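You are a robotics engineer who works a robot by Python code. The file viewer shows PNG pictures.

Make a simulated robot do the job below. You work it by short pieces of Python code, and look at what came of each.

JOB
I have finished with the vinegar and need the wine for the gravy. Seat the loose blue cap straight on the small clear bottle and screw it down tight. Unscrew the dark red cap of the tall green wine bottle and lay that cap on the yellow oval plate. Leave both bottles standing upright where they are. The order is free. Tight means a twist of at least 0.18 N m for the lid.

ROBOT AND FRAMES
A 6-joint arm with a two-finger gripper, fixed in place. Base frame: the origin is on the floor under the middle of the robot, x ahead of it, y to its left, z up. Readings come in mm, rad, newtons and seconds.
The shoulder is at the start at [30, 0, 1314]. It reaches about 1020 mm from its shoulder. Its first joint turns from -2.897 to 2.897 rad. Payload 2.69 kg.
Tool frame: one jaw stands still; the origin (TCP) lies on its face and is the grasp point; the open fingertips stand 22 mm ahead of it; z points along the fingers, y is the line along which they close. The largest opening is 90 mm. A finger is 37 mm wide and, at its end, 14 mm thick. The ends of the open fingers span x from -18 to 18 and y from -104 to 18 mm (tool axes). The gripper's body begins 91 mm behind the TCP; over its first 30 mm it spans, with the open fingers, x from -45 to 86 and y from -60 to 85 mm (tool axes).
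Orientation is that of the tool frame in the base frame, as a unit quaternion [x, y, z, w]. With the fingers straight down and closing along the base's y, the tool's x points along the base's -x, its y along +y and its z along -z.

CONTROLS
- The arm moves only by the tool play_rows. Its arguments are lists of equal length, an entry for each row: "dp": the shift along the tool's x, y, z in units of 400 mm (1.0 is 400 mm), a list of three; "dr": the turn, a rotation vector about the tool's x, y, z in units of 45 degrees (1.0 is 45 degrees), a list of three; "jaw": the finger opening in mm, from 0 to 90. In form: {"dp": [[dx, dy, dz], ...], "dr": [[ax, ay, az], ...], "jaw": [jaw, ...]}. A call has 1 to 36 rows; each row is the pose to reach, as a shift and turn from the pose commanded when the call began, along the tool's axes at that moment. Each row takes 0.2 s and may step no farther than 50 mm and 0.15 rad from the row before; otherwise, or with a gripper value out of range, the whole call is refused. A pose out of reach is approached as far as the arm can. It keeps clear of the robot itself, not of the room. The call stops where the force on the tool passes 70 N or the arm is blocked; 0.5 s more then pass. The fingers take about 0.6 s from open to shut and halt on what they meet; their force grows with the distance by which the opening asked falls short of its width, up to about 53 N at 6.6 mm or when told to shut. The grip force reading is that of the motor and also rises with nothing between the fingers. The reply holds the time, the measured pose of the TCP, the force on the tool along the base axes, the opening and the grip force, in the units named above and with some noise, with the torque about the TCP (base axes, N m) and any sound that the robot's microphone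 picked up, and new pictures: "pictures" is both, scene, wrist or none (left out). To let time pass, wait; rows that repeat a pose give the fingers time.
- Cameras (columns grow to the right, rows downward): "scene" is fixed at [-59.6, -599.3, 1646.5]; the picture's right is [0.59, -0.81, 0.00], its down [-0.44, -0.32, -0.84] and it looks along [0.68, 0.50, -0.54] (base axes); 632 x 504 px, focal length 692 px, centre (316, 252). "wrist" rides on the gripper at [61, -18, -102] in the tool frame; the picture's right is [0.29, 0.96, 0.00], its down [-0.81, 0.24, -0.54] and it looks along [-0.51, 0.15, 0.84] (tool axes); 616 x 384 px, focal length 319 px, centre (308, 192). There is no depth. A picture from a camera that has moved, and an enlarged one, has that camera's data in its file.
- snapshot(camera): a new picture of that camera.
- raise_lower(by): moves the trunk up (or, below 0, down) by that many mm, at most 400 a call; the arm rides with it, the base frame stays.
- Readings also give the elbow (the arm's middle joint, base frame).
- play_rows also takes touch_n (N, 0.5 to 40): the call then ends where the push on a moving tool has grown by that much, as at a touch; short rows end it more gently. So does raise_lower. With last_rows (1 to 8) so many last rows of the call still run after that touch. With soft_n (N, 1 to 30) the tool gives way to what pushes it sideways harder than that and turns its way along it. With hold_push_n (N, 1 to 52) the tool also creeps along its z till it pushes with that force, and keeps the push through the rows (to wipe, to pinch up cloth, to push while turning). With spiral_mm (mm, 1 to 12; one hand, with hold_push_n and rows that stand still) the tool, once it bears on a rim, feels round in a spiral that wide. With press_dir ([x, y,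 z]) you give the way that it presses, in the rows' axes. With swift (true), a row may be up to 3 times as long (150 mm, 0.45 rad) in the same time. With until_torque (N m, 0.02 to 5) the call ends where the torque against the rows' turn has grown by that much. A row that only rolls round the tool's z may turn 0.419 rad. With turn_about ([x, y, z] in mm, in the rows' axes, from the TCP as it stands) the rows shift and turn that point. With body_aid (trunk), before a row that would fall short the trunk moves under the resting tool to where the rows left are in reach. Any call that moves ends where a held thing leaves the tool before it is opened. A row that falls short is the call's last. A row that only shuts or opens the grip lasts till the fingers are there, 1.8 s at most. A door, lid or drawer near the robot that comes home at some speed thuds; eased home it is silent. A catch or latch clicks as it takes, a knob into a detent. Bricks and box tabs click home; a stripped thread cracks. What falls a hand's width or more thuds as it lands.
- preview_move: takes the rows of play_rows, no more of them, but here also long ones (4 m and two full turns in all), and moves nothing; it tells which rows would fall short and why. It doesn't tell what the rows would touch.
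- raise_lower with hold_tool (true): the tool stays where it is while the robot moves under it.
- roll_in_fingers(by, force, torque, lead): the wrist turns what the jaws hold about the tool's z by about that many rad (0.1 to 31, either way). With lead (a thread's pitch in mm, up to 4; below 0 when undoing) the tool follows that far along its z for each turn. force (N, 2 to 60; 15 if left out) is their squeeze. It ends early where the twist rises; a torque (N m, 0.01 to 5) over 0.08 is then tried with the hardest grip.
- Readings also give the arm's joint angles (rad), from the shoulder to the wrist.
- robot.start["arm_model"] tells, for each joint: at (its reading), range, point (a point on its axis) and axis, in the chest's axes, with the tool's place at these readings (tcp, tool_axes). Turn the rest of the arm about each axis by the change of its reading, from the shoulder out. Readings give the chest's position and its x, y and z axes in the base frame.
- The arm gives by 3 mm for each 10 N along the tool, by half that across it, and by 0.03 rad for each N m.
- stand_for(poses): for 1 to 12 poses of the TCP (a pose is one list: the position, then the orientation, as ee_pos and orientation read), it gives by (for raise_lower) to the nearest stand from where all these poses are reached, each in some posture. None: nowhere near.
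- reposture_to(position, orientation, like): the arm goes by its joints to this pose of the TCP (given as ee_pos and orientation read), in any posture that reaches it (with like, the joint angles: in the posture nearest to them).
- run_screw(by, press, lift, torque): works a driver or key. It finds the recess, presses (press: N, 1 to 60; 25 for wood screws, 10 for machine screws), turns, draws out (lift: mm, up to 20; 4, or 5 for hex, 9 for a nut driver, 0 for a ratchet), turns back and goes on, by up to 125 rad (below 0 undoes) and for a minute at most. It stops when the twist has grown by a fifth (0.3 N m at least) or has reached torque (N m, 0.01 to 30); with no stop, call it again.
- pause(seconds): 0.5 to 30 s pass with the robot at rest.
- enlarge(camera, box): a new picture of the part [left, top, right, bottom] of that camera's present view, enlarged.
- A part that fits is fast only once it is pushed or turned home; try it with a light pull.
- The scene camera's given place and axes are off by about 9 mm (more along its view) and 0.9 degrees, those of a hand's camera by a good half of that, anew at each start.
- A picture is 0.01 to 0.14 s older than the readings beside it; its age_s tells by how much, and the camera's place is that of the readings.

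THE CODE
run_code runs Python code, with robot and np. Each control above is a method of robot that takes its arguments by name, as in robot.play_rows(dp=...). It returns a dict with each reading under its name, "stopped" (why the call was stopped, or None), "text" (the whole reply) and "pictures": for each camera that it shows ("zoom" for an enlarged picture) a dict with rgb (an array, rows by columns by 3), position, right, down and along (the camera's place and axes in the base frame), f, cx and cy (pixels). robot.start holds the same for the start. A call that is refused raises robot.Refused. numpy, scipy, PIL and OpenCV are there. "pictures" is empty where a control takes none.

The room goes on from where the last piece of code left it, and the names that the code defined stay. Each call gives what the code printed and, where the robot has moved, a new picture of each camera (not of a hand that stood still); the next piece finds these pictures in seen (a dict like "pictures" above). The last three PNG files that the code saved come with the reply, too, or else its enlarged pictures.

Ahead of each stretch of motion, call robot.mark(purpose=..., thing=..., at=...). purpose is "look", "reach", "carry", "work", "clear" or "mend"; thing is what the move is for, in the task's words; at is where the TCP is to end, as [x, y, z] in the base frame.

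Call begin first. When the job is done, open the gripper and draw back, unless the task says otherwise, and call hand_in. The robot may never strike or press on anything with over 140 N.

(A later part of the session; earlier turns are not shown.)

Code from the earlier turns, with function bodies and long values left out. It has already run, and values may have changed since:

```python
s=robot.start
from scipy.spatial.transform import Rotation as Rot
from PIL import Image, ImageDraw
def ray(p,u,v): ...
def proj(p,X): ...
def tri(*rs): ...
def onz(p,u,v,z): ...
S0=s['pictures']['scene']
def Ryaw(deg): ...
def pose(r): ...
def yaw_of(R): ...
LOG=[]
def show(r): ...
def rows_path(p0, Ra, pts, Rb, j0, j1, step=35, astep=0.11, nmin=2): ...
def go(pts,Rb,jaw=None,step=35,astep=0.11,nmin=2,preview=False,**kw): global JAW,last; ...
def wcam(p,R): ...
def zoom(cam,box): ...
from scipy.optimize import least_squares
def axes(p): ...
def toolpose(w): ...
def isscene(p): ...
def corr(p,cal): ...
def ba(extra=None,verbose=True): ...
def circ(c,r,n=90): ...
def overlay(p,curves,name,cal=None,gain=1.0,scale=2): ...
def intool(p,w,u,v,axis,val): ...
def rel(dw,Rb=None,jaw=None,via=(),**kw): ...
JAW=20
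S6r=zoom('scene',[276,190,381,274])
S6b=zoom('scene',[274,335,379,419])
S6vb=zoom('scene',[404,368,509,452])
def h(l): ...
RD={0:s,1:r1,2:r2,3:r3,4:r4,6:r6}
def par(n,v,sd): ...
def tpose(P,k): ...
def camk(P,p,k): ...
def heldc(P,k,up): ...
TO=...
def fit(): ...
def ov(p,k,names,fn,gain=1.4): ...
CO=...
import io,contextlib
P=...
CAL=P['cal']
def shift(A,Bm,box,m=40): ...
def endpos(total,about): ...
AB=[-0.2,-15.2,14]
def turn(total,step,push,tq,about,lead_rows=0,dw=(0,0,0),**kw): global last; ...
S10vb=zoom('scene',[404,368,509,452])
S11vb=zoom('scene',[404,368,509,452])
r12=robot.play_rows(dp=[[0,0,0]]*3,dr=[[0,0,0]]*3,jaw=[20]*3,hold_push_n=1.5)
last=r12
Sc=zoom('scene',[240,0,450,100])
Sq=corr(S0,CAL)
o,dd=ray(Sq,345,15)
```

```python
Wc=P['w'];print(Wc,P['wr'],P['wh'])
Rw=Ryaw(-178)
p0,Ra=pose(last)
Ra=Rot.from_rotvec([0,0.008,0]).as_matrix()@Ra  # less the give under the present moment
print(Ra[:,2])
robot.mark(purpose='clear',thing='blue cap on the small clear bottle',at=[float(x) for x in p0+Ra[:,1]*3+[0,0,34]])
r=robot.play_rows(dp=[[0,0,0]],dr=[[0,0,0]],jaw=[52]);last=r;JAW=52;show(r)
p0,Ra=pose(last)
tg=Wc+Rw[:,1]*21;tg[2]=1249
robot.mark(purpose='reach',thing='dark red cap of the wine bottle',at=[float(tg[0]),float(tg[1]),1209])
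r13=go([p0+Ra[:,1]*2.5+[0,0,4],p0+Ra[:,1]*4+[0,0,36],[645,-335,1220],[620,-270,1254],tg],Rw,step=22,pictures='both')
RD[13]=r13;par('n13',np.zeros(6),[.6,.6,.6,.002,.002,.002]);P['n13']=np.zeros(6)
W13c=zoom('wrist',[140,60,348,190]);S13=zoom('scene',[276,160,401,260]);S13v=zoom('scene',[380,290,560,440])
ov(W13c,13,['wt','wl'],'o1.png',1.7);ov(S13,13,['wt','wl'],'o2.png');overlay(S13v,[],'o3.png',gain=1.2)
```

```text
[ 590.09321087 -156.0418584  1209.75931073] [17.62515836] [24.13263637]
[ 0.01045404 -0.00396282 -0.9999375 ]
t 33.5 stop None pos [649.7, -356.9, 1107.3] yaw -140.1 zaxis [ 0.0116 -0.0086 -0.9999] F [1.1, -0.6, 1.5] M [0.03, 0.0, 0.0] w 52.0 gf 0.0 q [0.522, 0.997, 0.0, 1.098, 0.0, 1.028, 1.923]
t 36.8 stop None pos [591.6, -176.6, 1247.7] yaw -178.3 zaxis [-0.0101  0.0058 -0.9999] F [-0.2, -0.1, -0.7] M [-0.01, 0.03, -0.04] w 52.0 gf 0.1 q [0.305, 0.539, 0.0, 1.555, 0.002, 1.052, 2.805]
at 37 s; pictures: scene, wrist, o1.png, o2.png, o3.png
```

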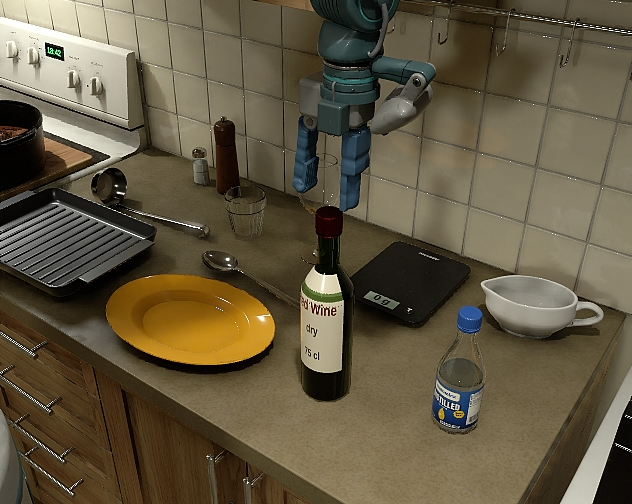

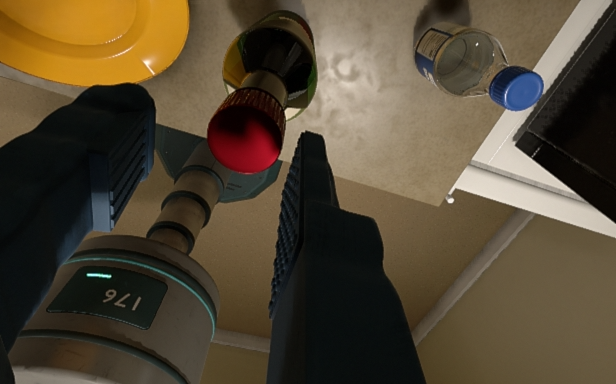

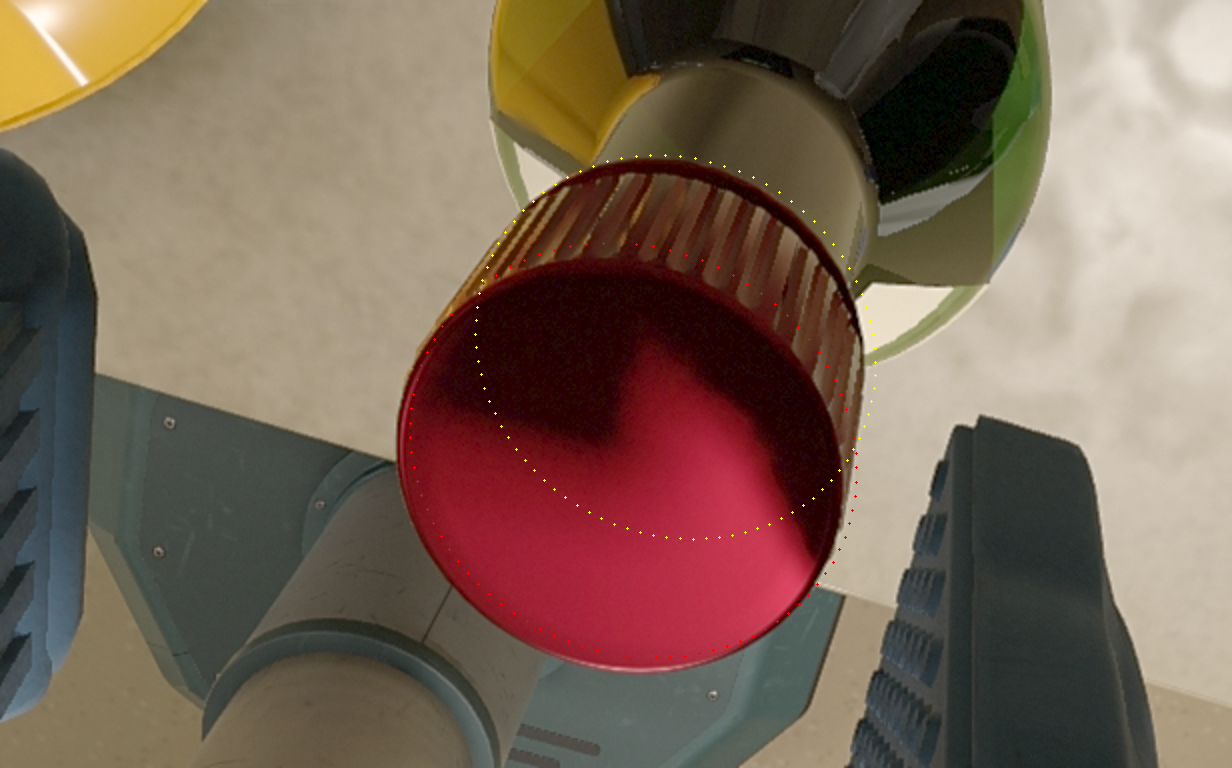

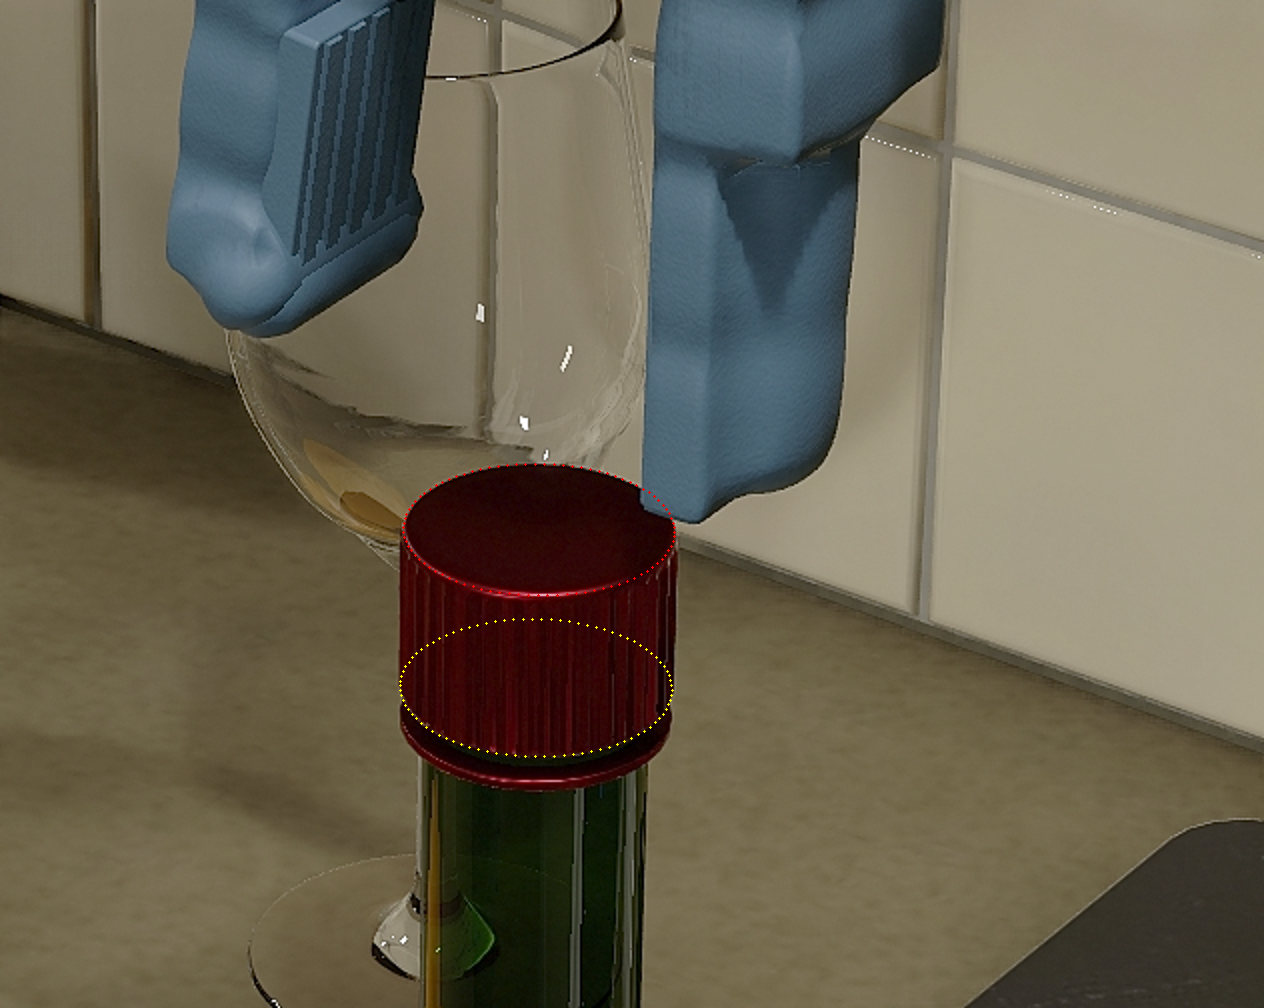

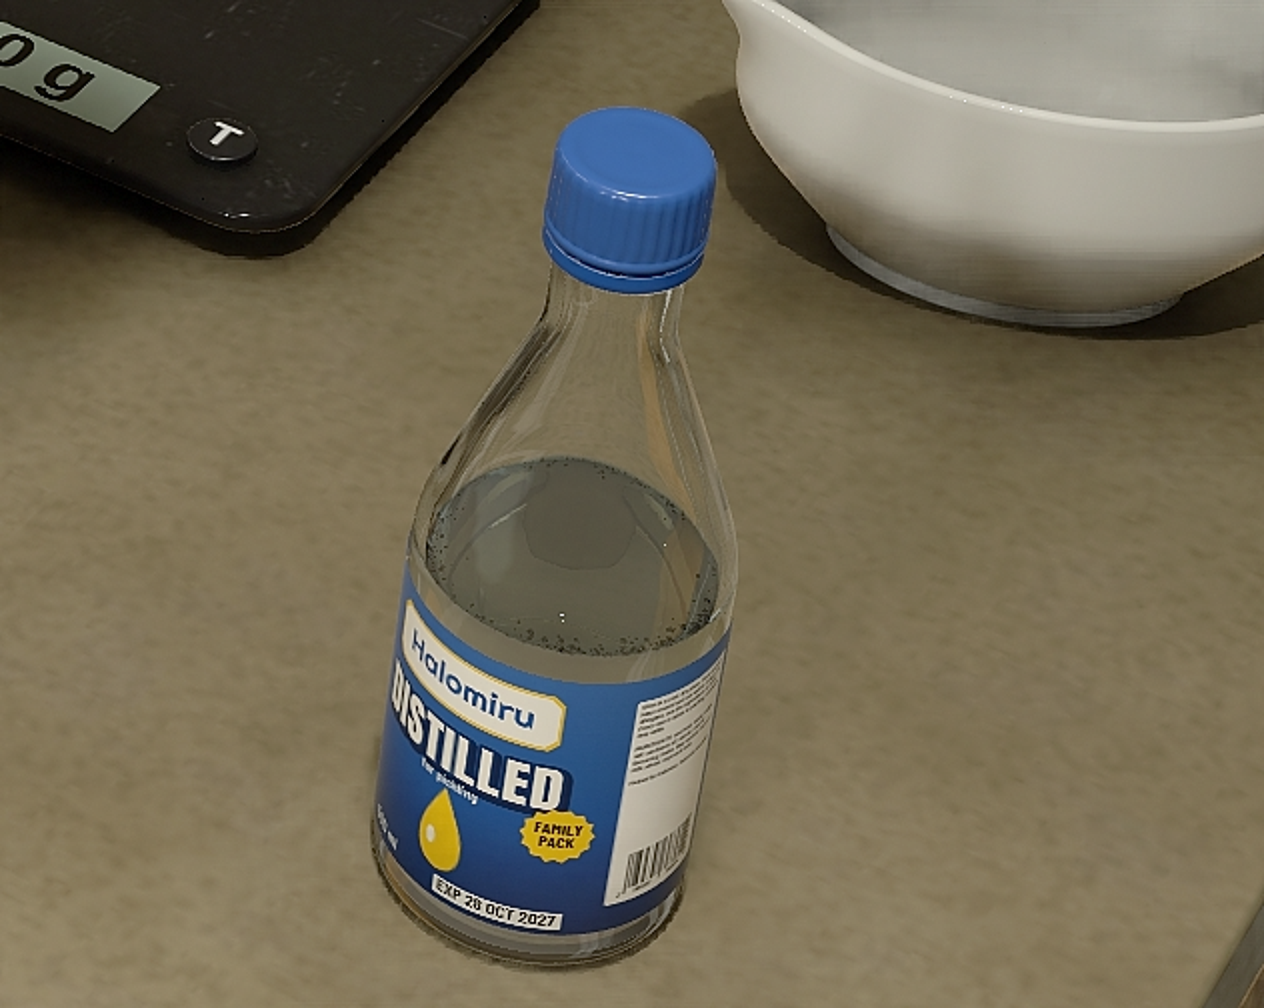

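```python
CO+=[('wt',W13c,13,h([(399,430),(410,510),(450,585),(520,643),(590,668),(650,672),(720,659),(785,620),(830,555)])),
('wl',W13c,13,h([(535,203),(575,181),(650,172),(720,187),(780,222),(825,270),(855,320)]))]
TO+=[('o',-1,S13,13,351,260),('i',-1,S13,13,324,255)]
with contextlib.redirect_stdout(io.StringIO()): P=fit()
CAL=P['cal'];print(CAL.round(4),P['w'],P['wr'],P['wh'],P['n13'].round(4),P['held'])
AM=s['arm_model']
def fk(r):
    q=np.array(r['joint angles'])-AM['at'];p=np.array(AM['tcp'],float);R=np.array(AM['tool_axes']).T
    for i in range(6,-1,-1):
        ax=np.array(AM['axis'][i])
        if not ax.any(): continue
        M=Rot.from_rotvec(ax/np.linalg.norm(ax)*q[i]).as_matrix();p=AM['point'][i]+M@(p-AM['point'][i]);R=M@R
    C=np.array(r['chest axes']).T
    return r['chest position']+C@p,C@R
for k,r in RD.items(): print(k,pose(r)[1][:2,2].round(4),toolpose(r['pictures']['wrist'])[1][:2,2].round(4),fk(r)[1][:2,2].round(4),(fk(r)[0]-pose(r)[0]).round(1))
def bestR(r): return Rot.from_matrix([pose(r)[1],toolpose(r['pictures']['wrist'])[1]]).mean().as_matrix()
tp,tR=tpose(P,13);print('cap in tool',tR.T@(P['w']-tp))
Rw=Ryaw(-180)
tg=P['w']+Rw[:,1]*19.6;tg[2]=P['w'][2]-P['wh'][0]+23.5
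print(tg,tg-tp)
robot.mark(purpose='reach',thing='dark red cap of the wine bottle',at=[float(x) for x in tg])
rows=rows_path(tp,bestR(r13),[[tg[0],tg[1]-0.8,1232],tg],Rw,52,47,step=7)
r14=robot.play_rows(**rows,touch_n=5,pictures='both');last=r14;JAW=47;show(r14)
RD[14]=r14;par('n14',np.zeros(6),[.6,.6,.6,.002,.002,.002]);P['n14']=np.zeros(6)
W14c=zoom('wrist',[125,100,365,250]);S14=zoom('scene',[276,180,381,264])
ov(W14c,14,['wt','wl'],'o1.png',1.7);ov(S14,14,['wt','wl'],'o2.png')
```

```text
[ 0.7457  7.3095  2.8436  0.0017  0.006   0.0069 -0.0974 -0.6131  4.8476  0.0067  0.0091 -0.0018] [ 588.93829471 -156.06096281 1210.06702743] [17.66037695] [24.05684654] [ 0.5278 -0.5223  0.1161 -0.0002 -0.0001  0.0001] [ -0.29658734 -14.95683966  23.87780904]
0 [-0.002  0.002] [0.0001 0.0019] [ 0.0007 -0.0013] [-1.3  3.   1.8]
1 [-0.0011 -0.0026] [-0.     -0.0046] [ 0.0022 -0.0054] [-3.4  2.   1.8]
2 [0.0013 0.0015] [-0.0007 -0.0002] [ 0.0015 -0.0021] [-1.4  1.2  2.8]
3 [-0.0018  0.0041] [ 0.0002 -0.0003] [-0.0015  0.0007] [-1.8  2.3  0.9]
4 [ 0. -0.] [ 0.0012 -0.0031] [ 0.0024 -0.0048] [-1.   2.1  1.1]
6 [0.0034 0.0029] [0.001  0.0024] [ 0.004  -0.0007] [-1.8  2.2  4.9]
7 [ 0.0037 -0.0016] [0.0049 0.0001] [ 0.0054 -0.0025] [-1.7  1.9  4.7]
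8 [-0.0031 -0.0074] [ 0.0003 -0.0083] [-0.0019 -0.009 ] [-2.1  2.2  3.5]
13 [-0.0101  0.0058] [-0.007   0.0051] [-0.0054  0.0019] [-0.8  2.2  3.6]
cap in tool [ -3.31818906 -21.05459858  37.17690902]
[ 588.93829471 -175.66096281 1209.51018089] [ -4.2391946    1.52136869 -37.60203622]
t 38.9 stop None pos [587.2, -173.7, 1211.4] yaw -179.7 zaxis [ 0.004  0.    -1.   ] F [-0.2, -0.5, -0.6] M [-0.01, 0.01, -0.02] w 49.1 gf 0.0 q [0.304, 0.562, 0.0, 1.627, 0.0, 0.944, 2.833]
at 39 s; pictures: scene, wrist, o1.png, o2.png
```

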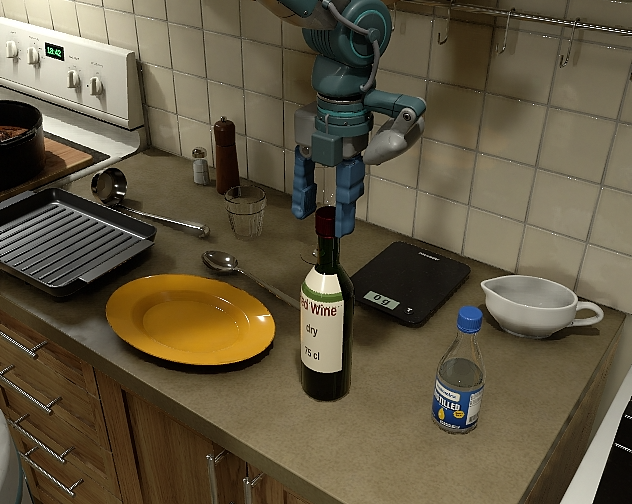

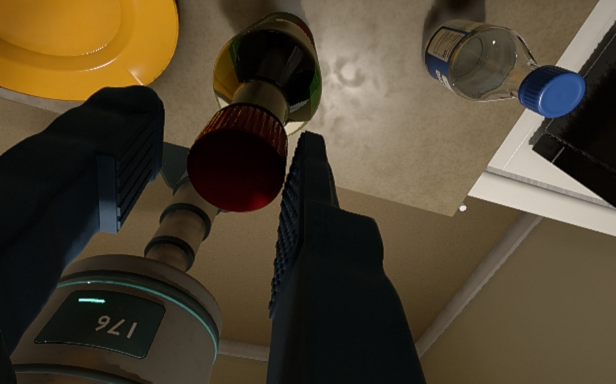

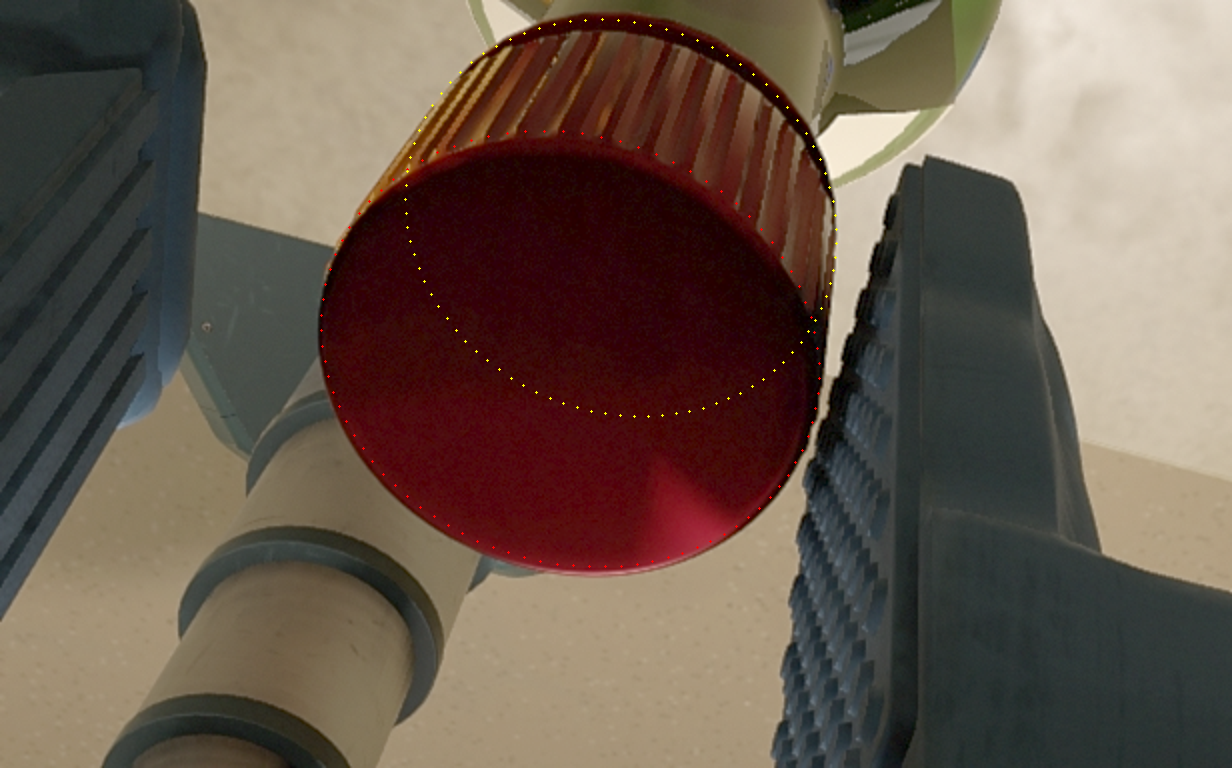

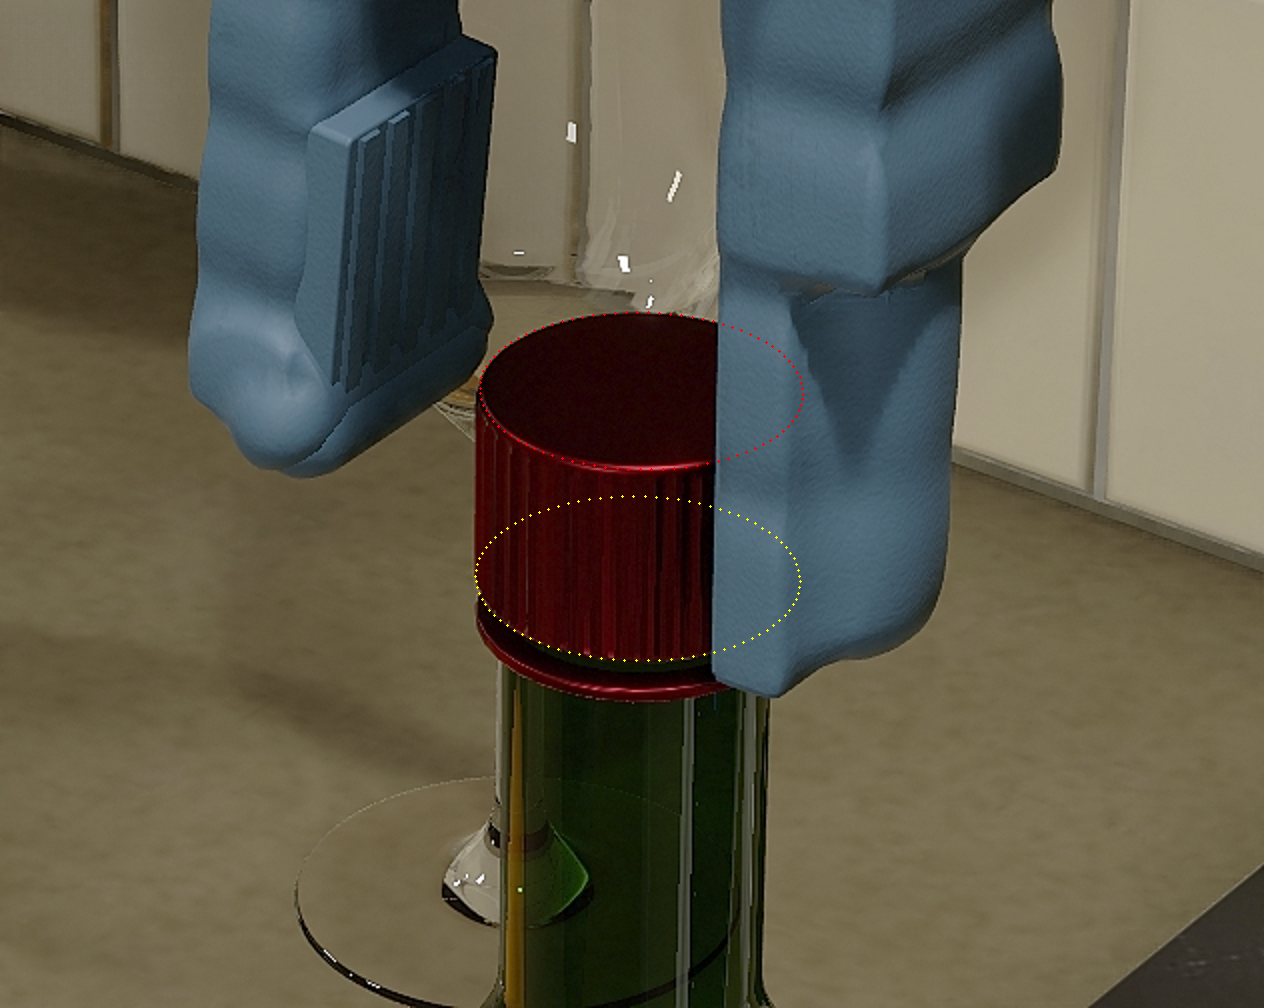

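```python
CO+=[('wt',W14c,14,h([(319,320),(330,395),(370,470),(440,532),(520,566),(600,576),(680,563),(750,524),(800,462)])),
('wl',W14c,14,h([(490,58),(540,37),(600,30),(670,41),(730,70),(780,115),(820,180)]))]
TO+=[('o',-1,S14,14,392,347),('i',-1,S14,14,358,341)]
with contextlib.redirect_stdout(io.StringIO()): P=fit()
CAL=P['cal'];print(P['w'],P['wr'],P['wh'],P['n14'].round(4),P['held'])
tp,tR=tpose(P,14);ct=tR.T@(P['w']-tp);print('cap top in tool',ct,tR[:,2])
dy=ct[1]+17.6;dz=ct[2]+P['wh'][0]-24.0
print(dy,dz)
if abs(dy)<2.5:
    dp=[0,float(dy)/400,float(dz)/400]
    r15=robot.play_rows(dp=[dp]*5,dr=[[0,0,0]]*5,jaw=[43,38,34,24,24],pictures='both');last=r15;JAW=24;show(r15)
    W15c=zoom('wrist',[125,100,365,250]);S15=zoom('scene',[276,180,381,264]);S15b=zoom('scene',[274,335,379,419]);S15l=zoom('scene',[274,265,379,349])
    print(shift(S6b,S15b,(180,60,280,155)),shift(S14,S15,(225,270,330,355)))
    overlay(W15c,[],'o1.png',gain=1.7);overlay(S15,[],'o2.png',gain=1.4)
```

```text
[ 588.59701011 -156.15061059 1210.22629464] [17.65576111] [24.04147877] [ 0.4038 -0.0749 -0.106  -0.0001 -0.0001  0.    ] [ -0.31186658 -14.90325871  23.86405921]
cap top in tool [  0.54342079 -19.10684826   0.59646767] [ 0.00578005 -0.00163613 -0.99998196]
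-1.506848257242865 0.6379464374773427
t 40.3 stop None pos [587.8, -172.8, 1210.7] yaw -179.7 zaxis [ 0.004  0.    -1.   ] F [0.0, 0.7, 0.0] M [-0.09, -0.04, 0.01] w 33.6 gf 47.0 q [0.302, 0.564, 0.0, 1.625, 0.0, 0.946, 2.834]
(1.22, 0.09, 0.978) (4.13, 0.98, 0.966)
at 40 s; pictures: scene, wrist, o1.png, o2.png
```

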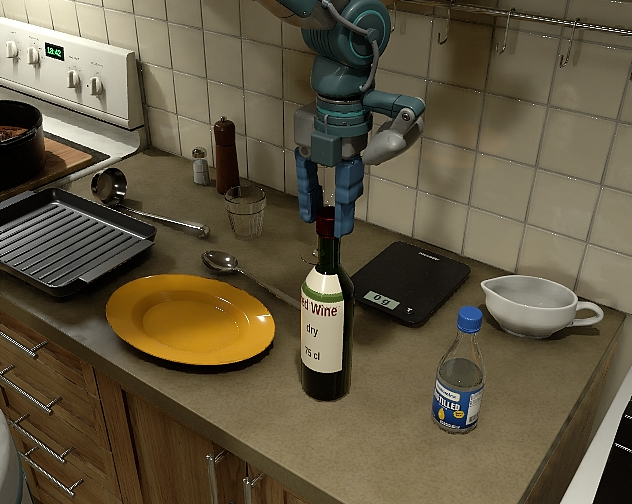

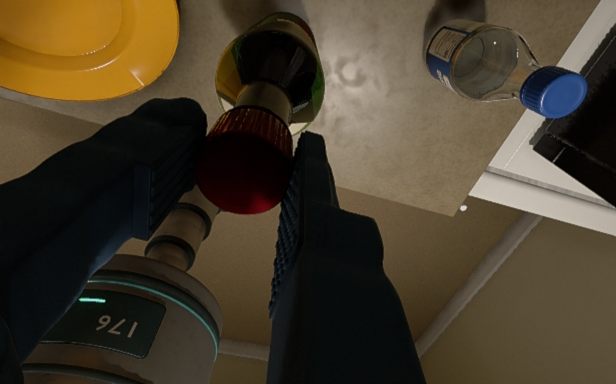

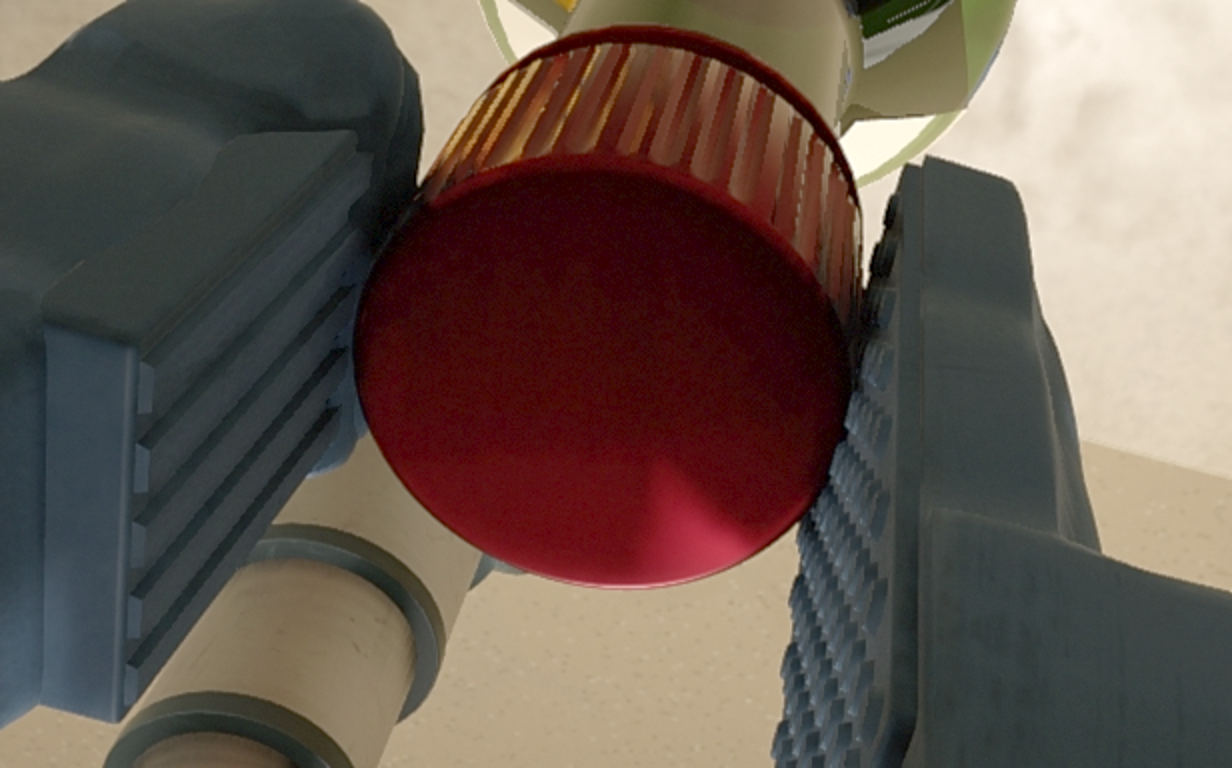

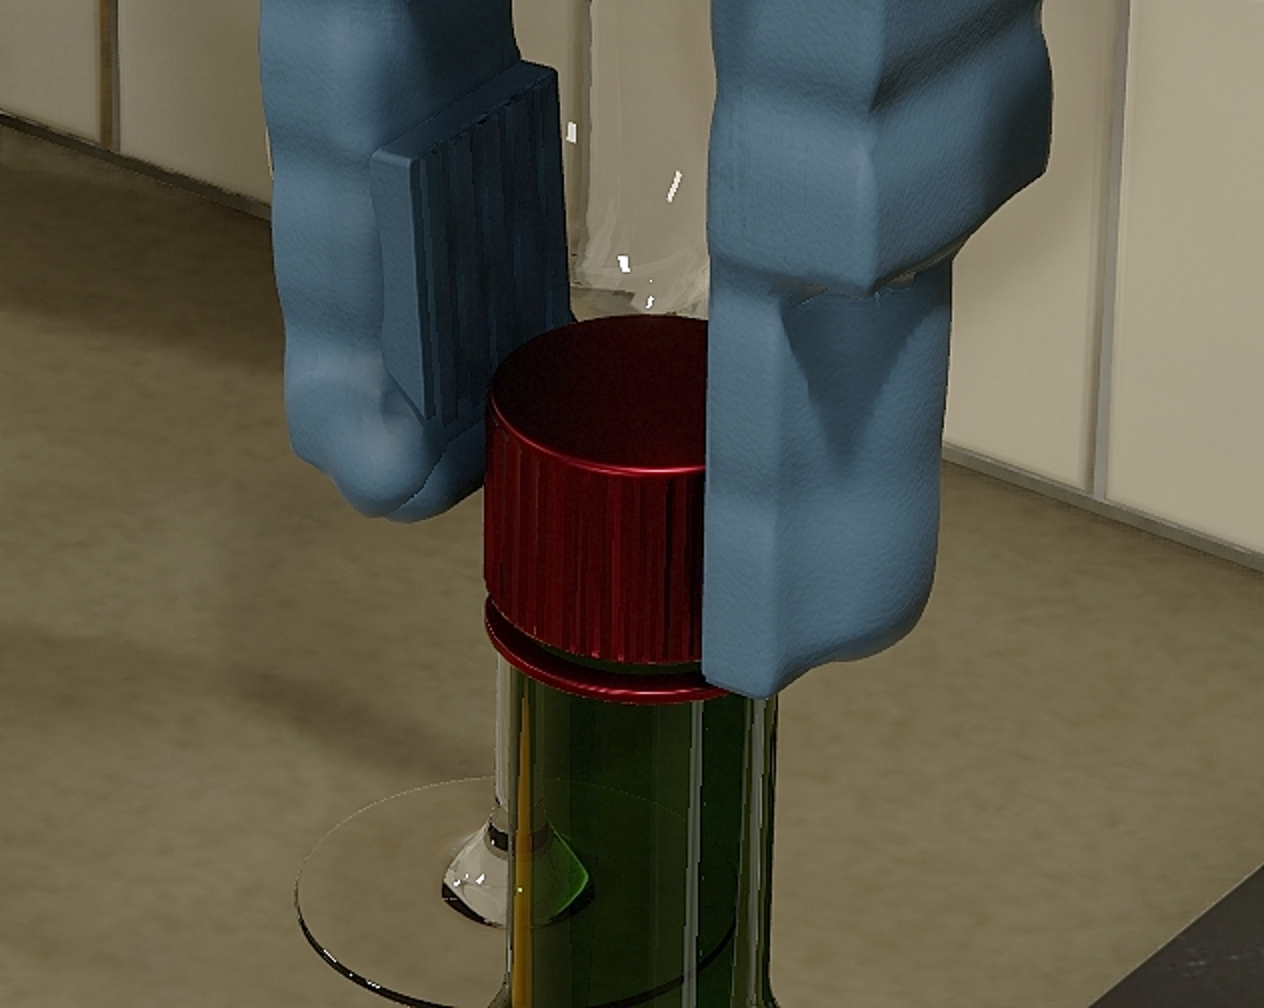

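```python
AW=[0.5,-16.8,12]
robot.mark(purpose='work',thing='dark red cap of the wine bottle',at=endpos(-0.25,AW))
r16=turn(-0.25,0.05,46,None,AW,lead_rows=5,dw=(0,0.7,0))
S16b=zoom('scene',[274,335,379,419]);W16c=zoom('wrist',[125,100,365,250]);S16=zoom('scene',[276,180,381,264])
print(shift(S6b,S16b,(180,60,280,155),60),shift(S14,S16,(225,270,330,355)),shift(W15c,W16c,(190,60,420,300)))
```

```text
t 42.8 stop None pos [592.9, -171.9, 1203.8] yaw -166.0 zaxis [ 0.0139  0.0178 -0.9997] F [-4.2, 0.6, 40.1] M [0.79, 0.15, -0.15] w 33.3 gf 44.6 q [0.305, 0.595, 0.0, 1.6, 0.026, 0.939, 2.574]
['elbow: [280.4, -76.8, 1627.7]', "joints allow a turn about the tool's z of: [0.349, -5.585]"]
axis at [ 589.5 -155.3 1192. ] M at cap [ 0.116 -0.037 -0.218]
(5.99, 1.1, 0.942) (4.3, -1.06, 0.91) (-3.83, 30.65, 0.793)
at 43 s; pictures: scene, wrist, 101_zoom.png, 102_zoom.png, 103_zoom.png
```

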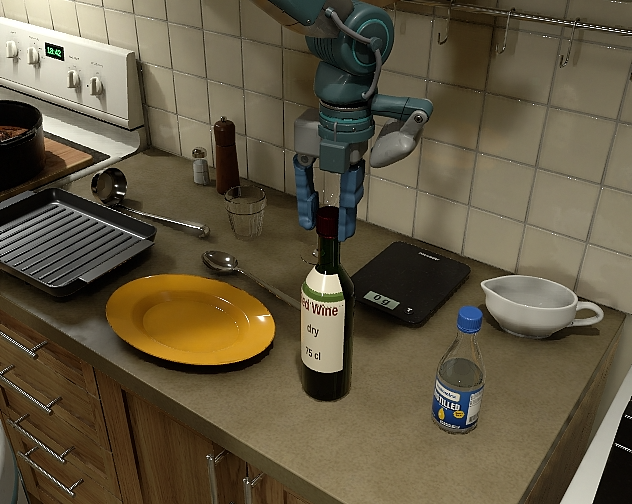

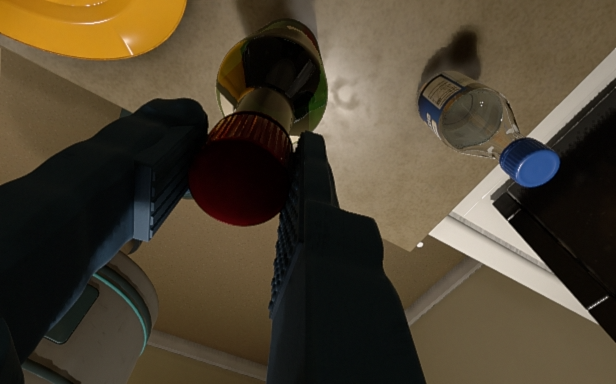

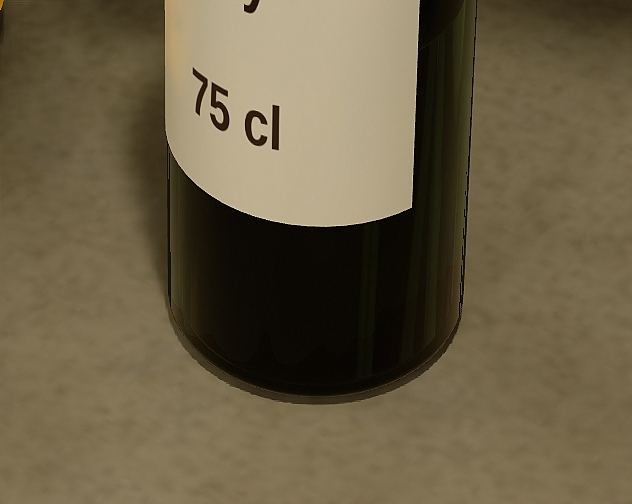

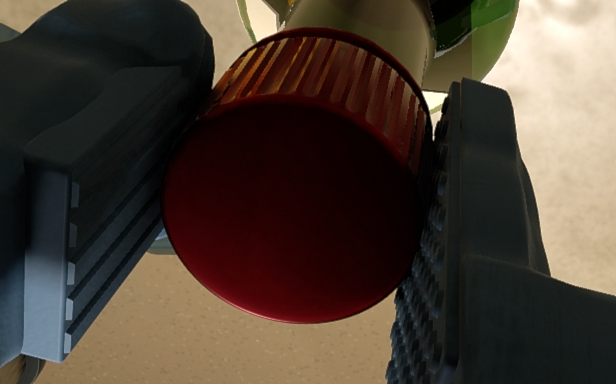

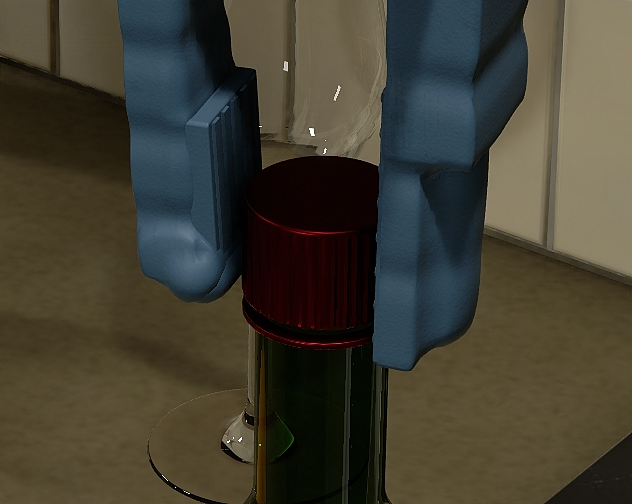

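```python
def toolcam(p):
    q=corr(p,CAL);tp,tR=toolpose(p)
    q['position']=tR.T@(q['position']-tp)
    for a_ in ('right','down','along'): q[a_]=tR.T@q[a_]
    return q
def redfit(p,c0):
    # far edge of the cap's top, found by redness, gives the cap's top centre in the tool frame
    from scipy.ndimage import map_coordinates,gaussian_filter
    q=toolcam(p);im=p['rgb'].astype(float)
    red=gaussian_filter(im[...,0]-1.6*im[...,1],1)/(gaussian_filter(im.sum(2),1)+15)
    c_=np.array(c0,float)
    for it in range(3):
        th=np.radians(np.arange(105,265,4.));rr=np.arange(13,22,.05);pts=[]
        for t in th:
            uv=proj(q,c_+np.outer(rr,[np.cos(t),np.sin(t),0]))
            v=map_coordinates(red,[uv[:,1],uv[:,0]],order=1,mode='nearest')
            i=np.argmin(np.gradient(gaussian_filter(v,3)));pts.append(uv[i])
        uv=np.array(pts)
        D=q['along']+np.outer((uv[:,0]-q['cx'])/q['f'],q['right'])+np.outer((uv[:,1]-q['cy'])/q['f'],q['down'])
        def res(c_):
            X=q['position']+D*((c_[2]-q['position'][2])/D[:,2])[:,None]
            return np.linalg.norm(X-c_,axis=1)-17.35
        sol=least_squares(res,c_,loss='soft_l1',f_scale=.1);c_=sol.x
    return c_,np.median(np.abs(sol.fun))
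def unwrap(p,q,c_,th,zs,r=17.6):
    from scipy.ndimage import map_coordinates
    T,Zz=np.meshgrid(np.radians(th),zs)
    X=np.stack([c_[0]+r*np.cos(T),c_[1]+r*np.sin(T),c_[2]+Zz],-1)
    uv=proj(q,X.reshape(-1,3))
    return np.stack([map_coordinates(p['rgb'][...,k].astype(float),[uv[:,1],uv[:,0]],order=1).reshape(T.shape) for k in range(3)],-1)
ims=[];th=np.arange(-70,70,.125)
for p,c0 in ((W14c,[.5,-19,1.3]),(W15c,[.5,-16.8,.7]),(W16c,[.5,-16.8,-6])):
    c_,e_=redfit(p,c0);print(c_.round(2),e_)
    U=unwrap(p,toolcam(p),c_,th,np.arange(0,28,.2));ims.append(U)
    sig=np.log(U[25:90,:,1].mean(0)+3);sig-=sig.mean();wn=np.hanning(len(sig))
    Ns=np.arange(20,60,.5);F=[np.sum(sig*wn*np.exp(-1j*n*np.radians(th))) for n in Ns];i=np.argmax(np.abs(F));print(Ns[i],np.degrees(-np.angle(F[i]))/Ns[i])
Image.fromarray((255*(np.vstack(ims)/255)**.5).astype('uint8')).save('o1.png')
ims=[]
for p,dc in ((S14,[0,0,0]),(S15,[0,-1,0]),(S16,[1,-.3,0])):
    ims.append(unwrap(p,corr(p,CAL),P['w']+dc,np.arange(140,280,.125),-np.arange(0,32,.2)))
Image.fromarray((255*(np.vstack(ims)/255)**.45).astype('uint8')).save('o2.png')
overlay(S16,[],'o3.png',gain=1.8)
```

```text
[  0.32 -19.34   1.93] 0.05131187376008661
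37.5 -2.4413468320756673
[  0.43 -16.74   1.08] 0.09037792917327891
38.0 -2.5386483746432558
[  0.74 -16.69  -6.31] 0.09085185316696531
39.0 1.2180536899975805
at 43 s; pictures: o1.png, o2.png, o3.png
```

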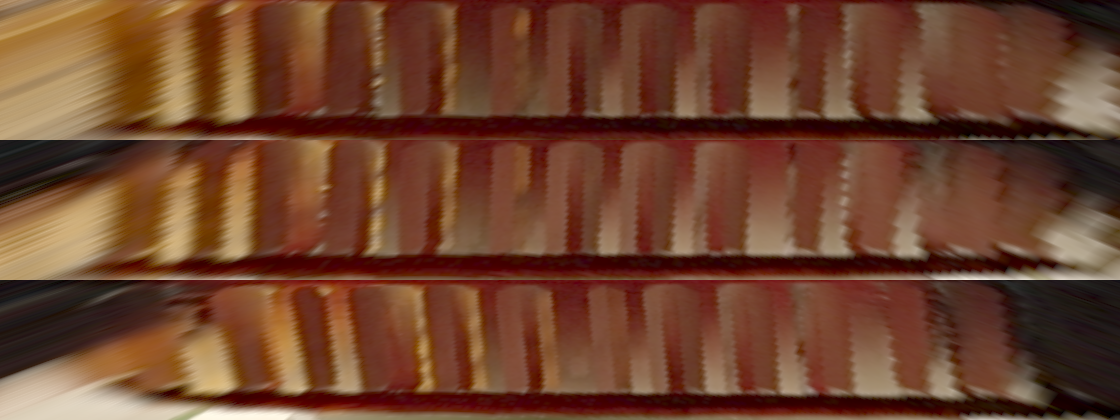

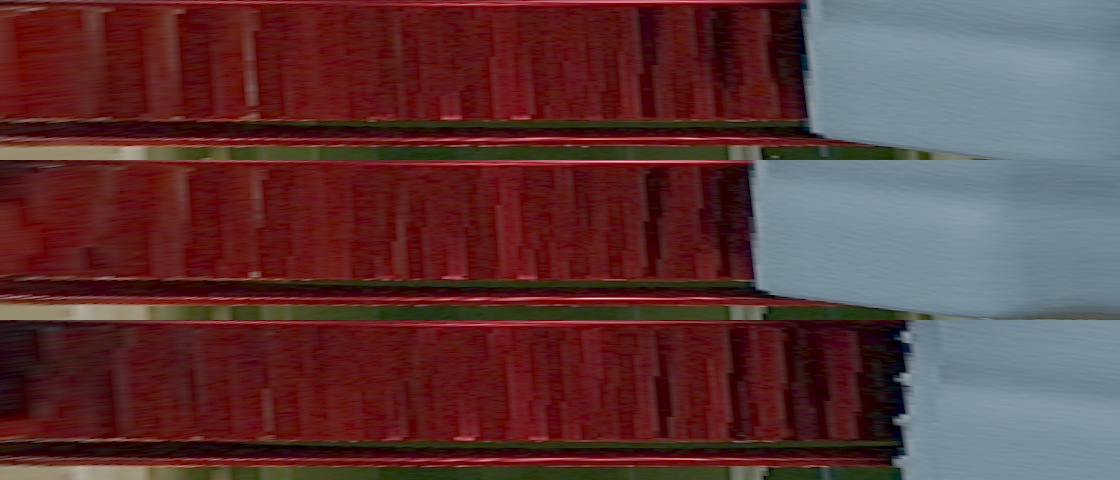

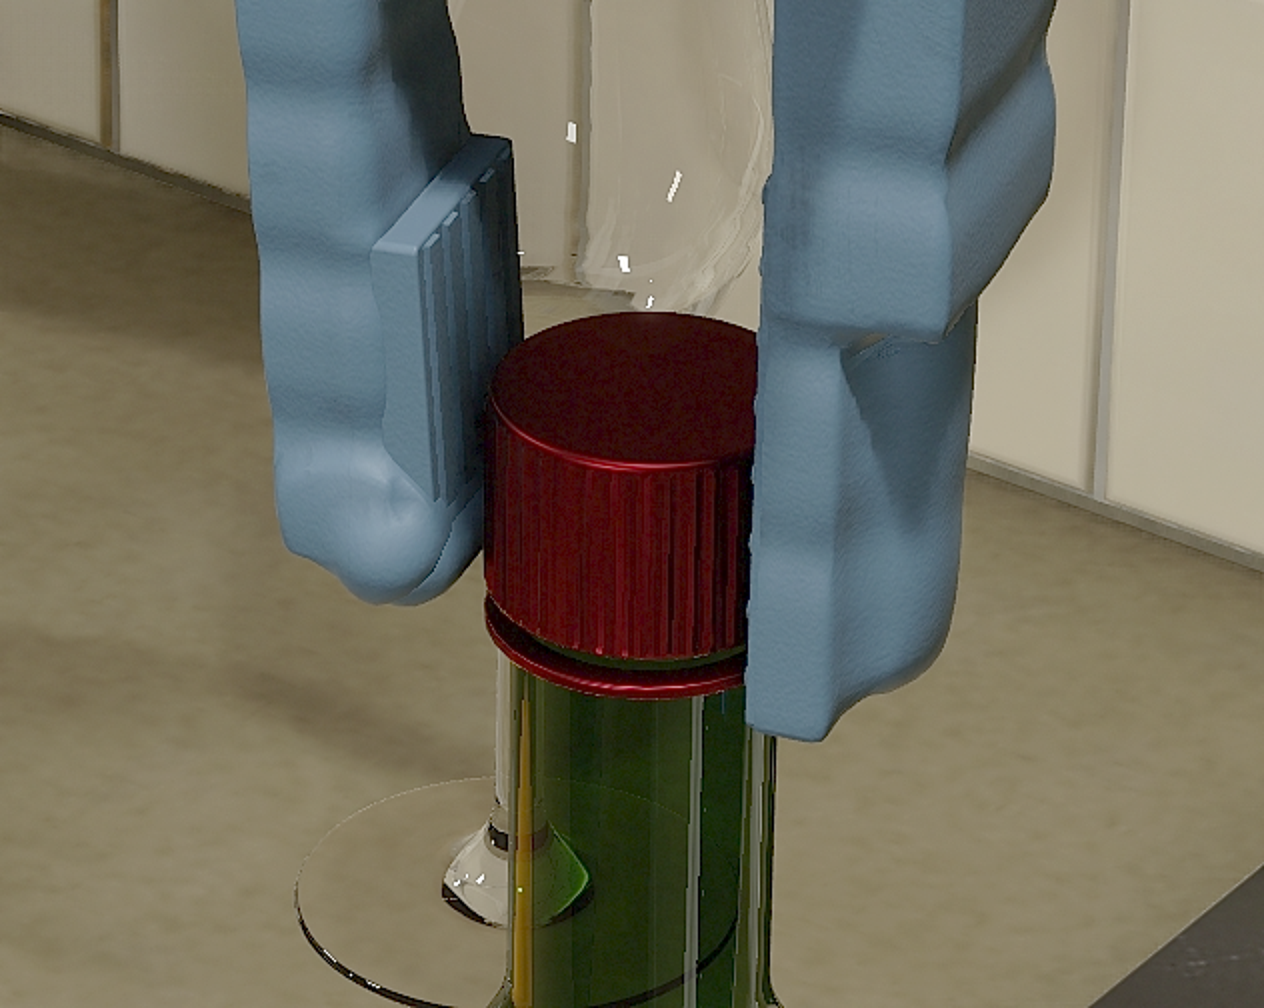

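```python
from scipy.ndimage import map_coordinates,gaussian_filter
def avg(cam,box,n=6):
    ps=[zoom(cam,box) for i in range(n)];p=dict(ps[0]);p['rgb']=np.mean([q['rgb'] for q in ps],0);return p
S16a=avg('scene',[276,180,381,264]);W16a=avg('wrist',[125,100,365,250])
def topview(p,q,c_,sg=1):
    g=np.arange(-19,19,.1);Xg,Yg=np.meshgrid(g,g)
    uv=proj(q,np.stack([c_[0]+Xg,c_[1]+sg*Yg,c_[2]+0*Xg],-1).reshape(-1,3))
    I=map_coordinates(p['rgb'][...,0].astype(float),[uv[:,1],uv[:,0]],order=1).reshape(Xg.shape)
    I=gaussian_filter(I,1.5)/(gaussian_filter(I,12)+1)-1
    return np.clip(128+I*1200,0,255).astype('uint8')
T=[topview(S6r,corr(S6r,CAL),P['w']),topview(S14,corr(S14,CAL),P['w']),topview(S16a,corr(S16a,CAL),P['w']+[1,-.3,0])]
U=[topview(W14c,toolcam(W14c),[.32,-19.34,1.3]),topview(W15c,toolcam(W15c),[.43,-16.74,.4]),topview(W16a,toolcam(W16a),[.74,-16.69,-7])]
Image.fromarray(np.vstack([np.hstack(T),np.hstack(U)])).save('o1.png')
```

```text
at 43 s; pictures: o1.png
```

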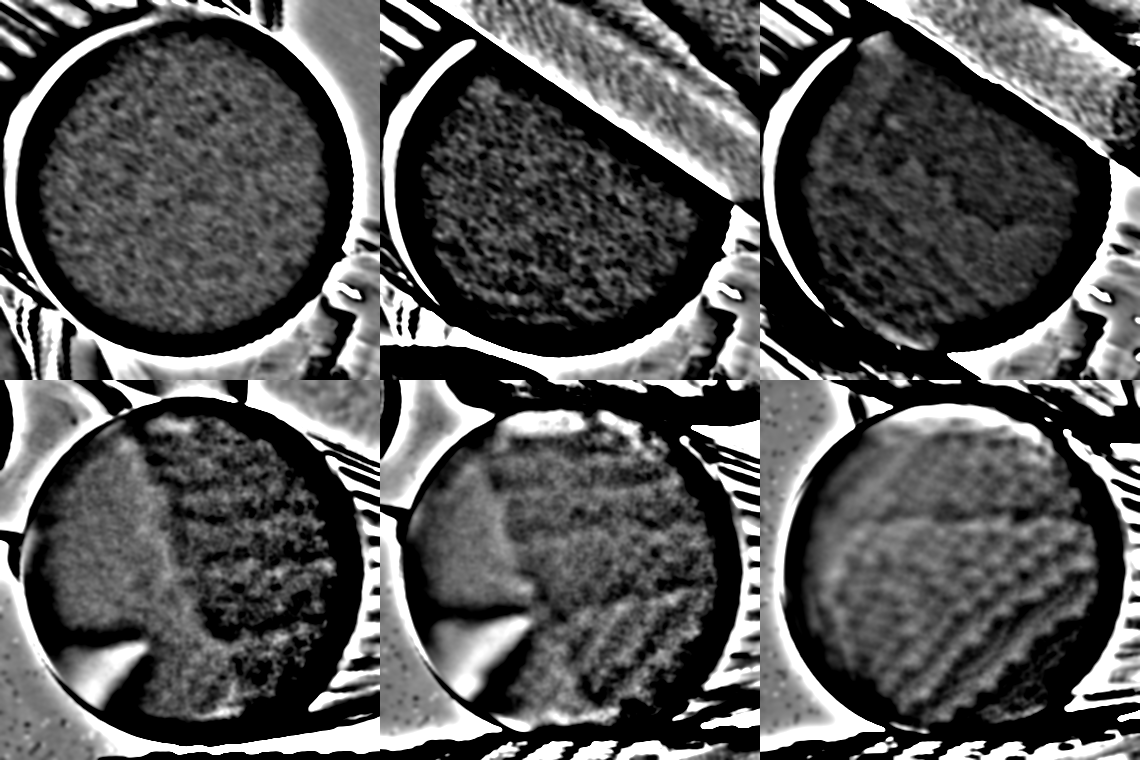

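```python
def load(r,about=None,Wt=9):
    p,R=pose(r);rr=R@np.array(AW if about is None else about);F=np.array(r['contact_force']);M=np.array(r['moment'])
    rb=np.r_[rr[:2],910-p[2]]/1000;Mb=M-np.cross(rb,F)
    print('F',F,'M foot',Mb.round(3),'centre of pressure mm',(np.array([-Mb[1],Mb[0]])/(F[2]+Wt)*1000).round(1),'z',p[2],'gf',r['gripper_force'])
load(r16)
r=robot.pause(seconds=0.5);last=r;show(r);load(r)
```

```text
F [-4.2  0.6 40.1] M foot [-0.053 -1.221 -0.218] centre of pressure mm [24.9 -1.1] z 1203.8 gf 44.6
t 43.3 stop None pos [592.9, -171.8, 1203.8] yaw -165.6 zaxis [ 0.0159  0.0181 -0.9997] F [-3.7, -0.4, 40.6] M [0.73, 0.18, -0.05] w 33.3 gf 44.3 q [0.305, 0.595, 0.0, 1.6, 0.028, 0.939, 2.571]
F [-3.7 -0.4 40.6] M foot [ 0.173 -1.049 -0.113] centre of pressure mm [21.1  3.5] z 1203.8 gf 44.3
at 43 s; pictures: scene, wrist
```

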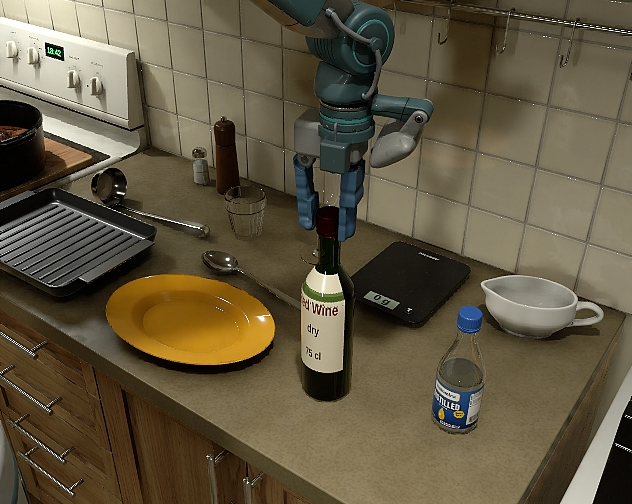

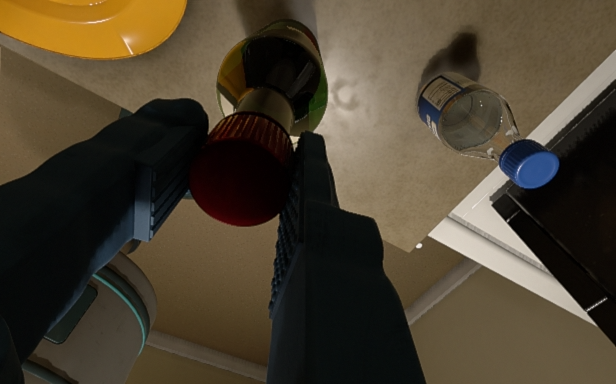

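```python
JAW=0;AW=[0.6,-16.7,6]
S16b2=zoom('scene',[274,335,379,419]);S16c=zoom('scene',[276,180,381,264])
robot.mark(purpose='work',thing='dark red cap of the wine bottle',at=endpos(-0.235,AW))
r17=turn(-0.235,0.047,36,None,AW,lead_rows=2,dw=(-1.0,-0.1,0));load(r17)
S17b=zoom('scene',[274,335,379,419]);W17c=zoom('wrist',[125,100,365,250]);S17=zoom('scene',[276,180,381,264])
print(shift(S6b,S16b2,(180,60,280,155),60),shift(S6b,S17b,(180,60,280,155),60),shift(S14,S17,(225,270,330,355)))
def ribs(ws,ss):
    ims=[]
    for p in ws:
        c_,e_=redfit(p,[.7,-16.7,-7]);print(c_.round(2),round(e_,2));ims.append(unwrap(p,toolcam(p),c_,np.arange(-70,70,.125),np.arange(0,28,.2)))
    for p in ss: ims.append(unwrap(p,corr(p,CAL),P['w']+[.5,-.3,0],np.arange(140,280,.125),-np.arange(0,32,.2)))
    Image.fromarray((255*(np.vstack(ims)/255)**.45).astype('uint8')).save('o1.png')
ribs([W16c,W17c],[S16,S16c,S17]);overlay(S17b,[],'o2.png',gain=1.5,scale=1);overlay(S17,[],'o3.png',gain=1.6)
```

```text
t 45.1 stop None pos [597.0, -172.0, 1201.8] yaw -153.0 zaxis [ 0.0118  0.0193 -0.9997] F [1.8, 0.1, 35.9] M [0.75, 0.2, -0.51] w 33.3 gf 44.2 q [0.302, 0.602, 0.0, 1.588, 0.026, 0.944, 2.354]
['elbow: [280.7, -81.2, 1626.3]', "joints allow a turn about the tool's z of: [0.524, -5.236]"]
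axis at [ 590.  -156.7 1196. ] M at cap [ 0.201 -0.04  -0.482]
F [ 1.8  0.1 35.9] M foot [ 0.173  0.475 -0.482] centre of pressure mm [-10.6   3.8] z 1201.8 gf 44.2
(6.83, 1.33, 0.921) (40.86, 2.01, 0.412) (9.6, -4.71, 0.895)
[  0.68 -16.69  -6.24] 0.09
[  0.4  -16.65  -6.81] 0.07
at 45 s; pictures: scene, wrist, o1.png, o2.png, o3.png
```

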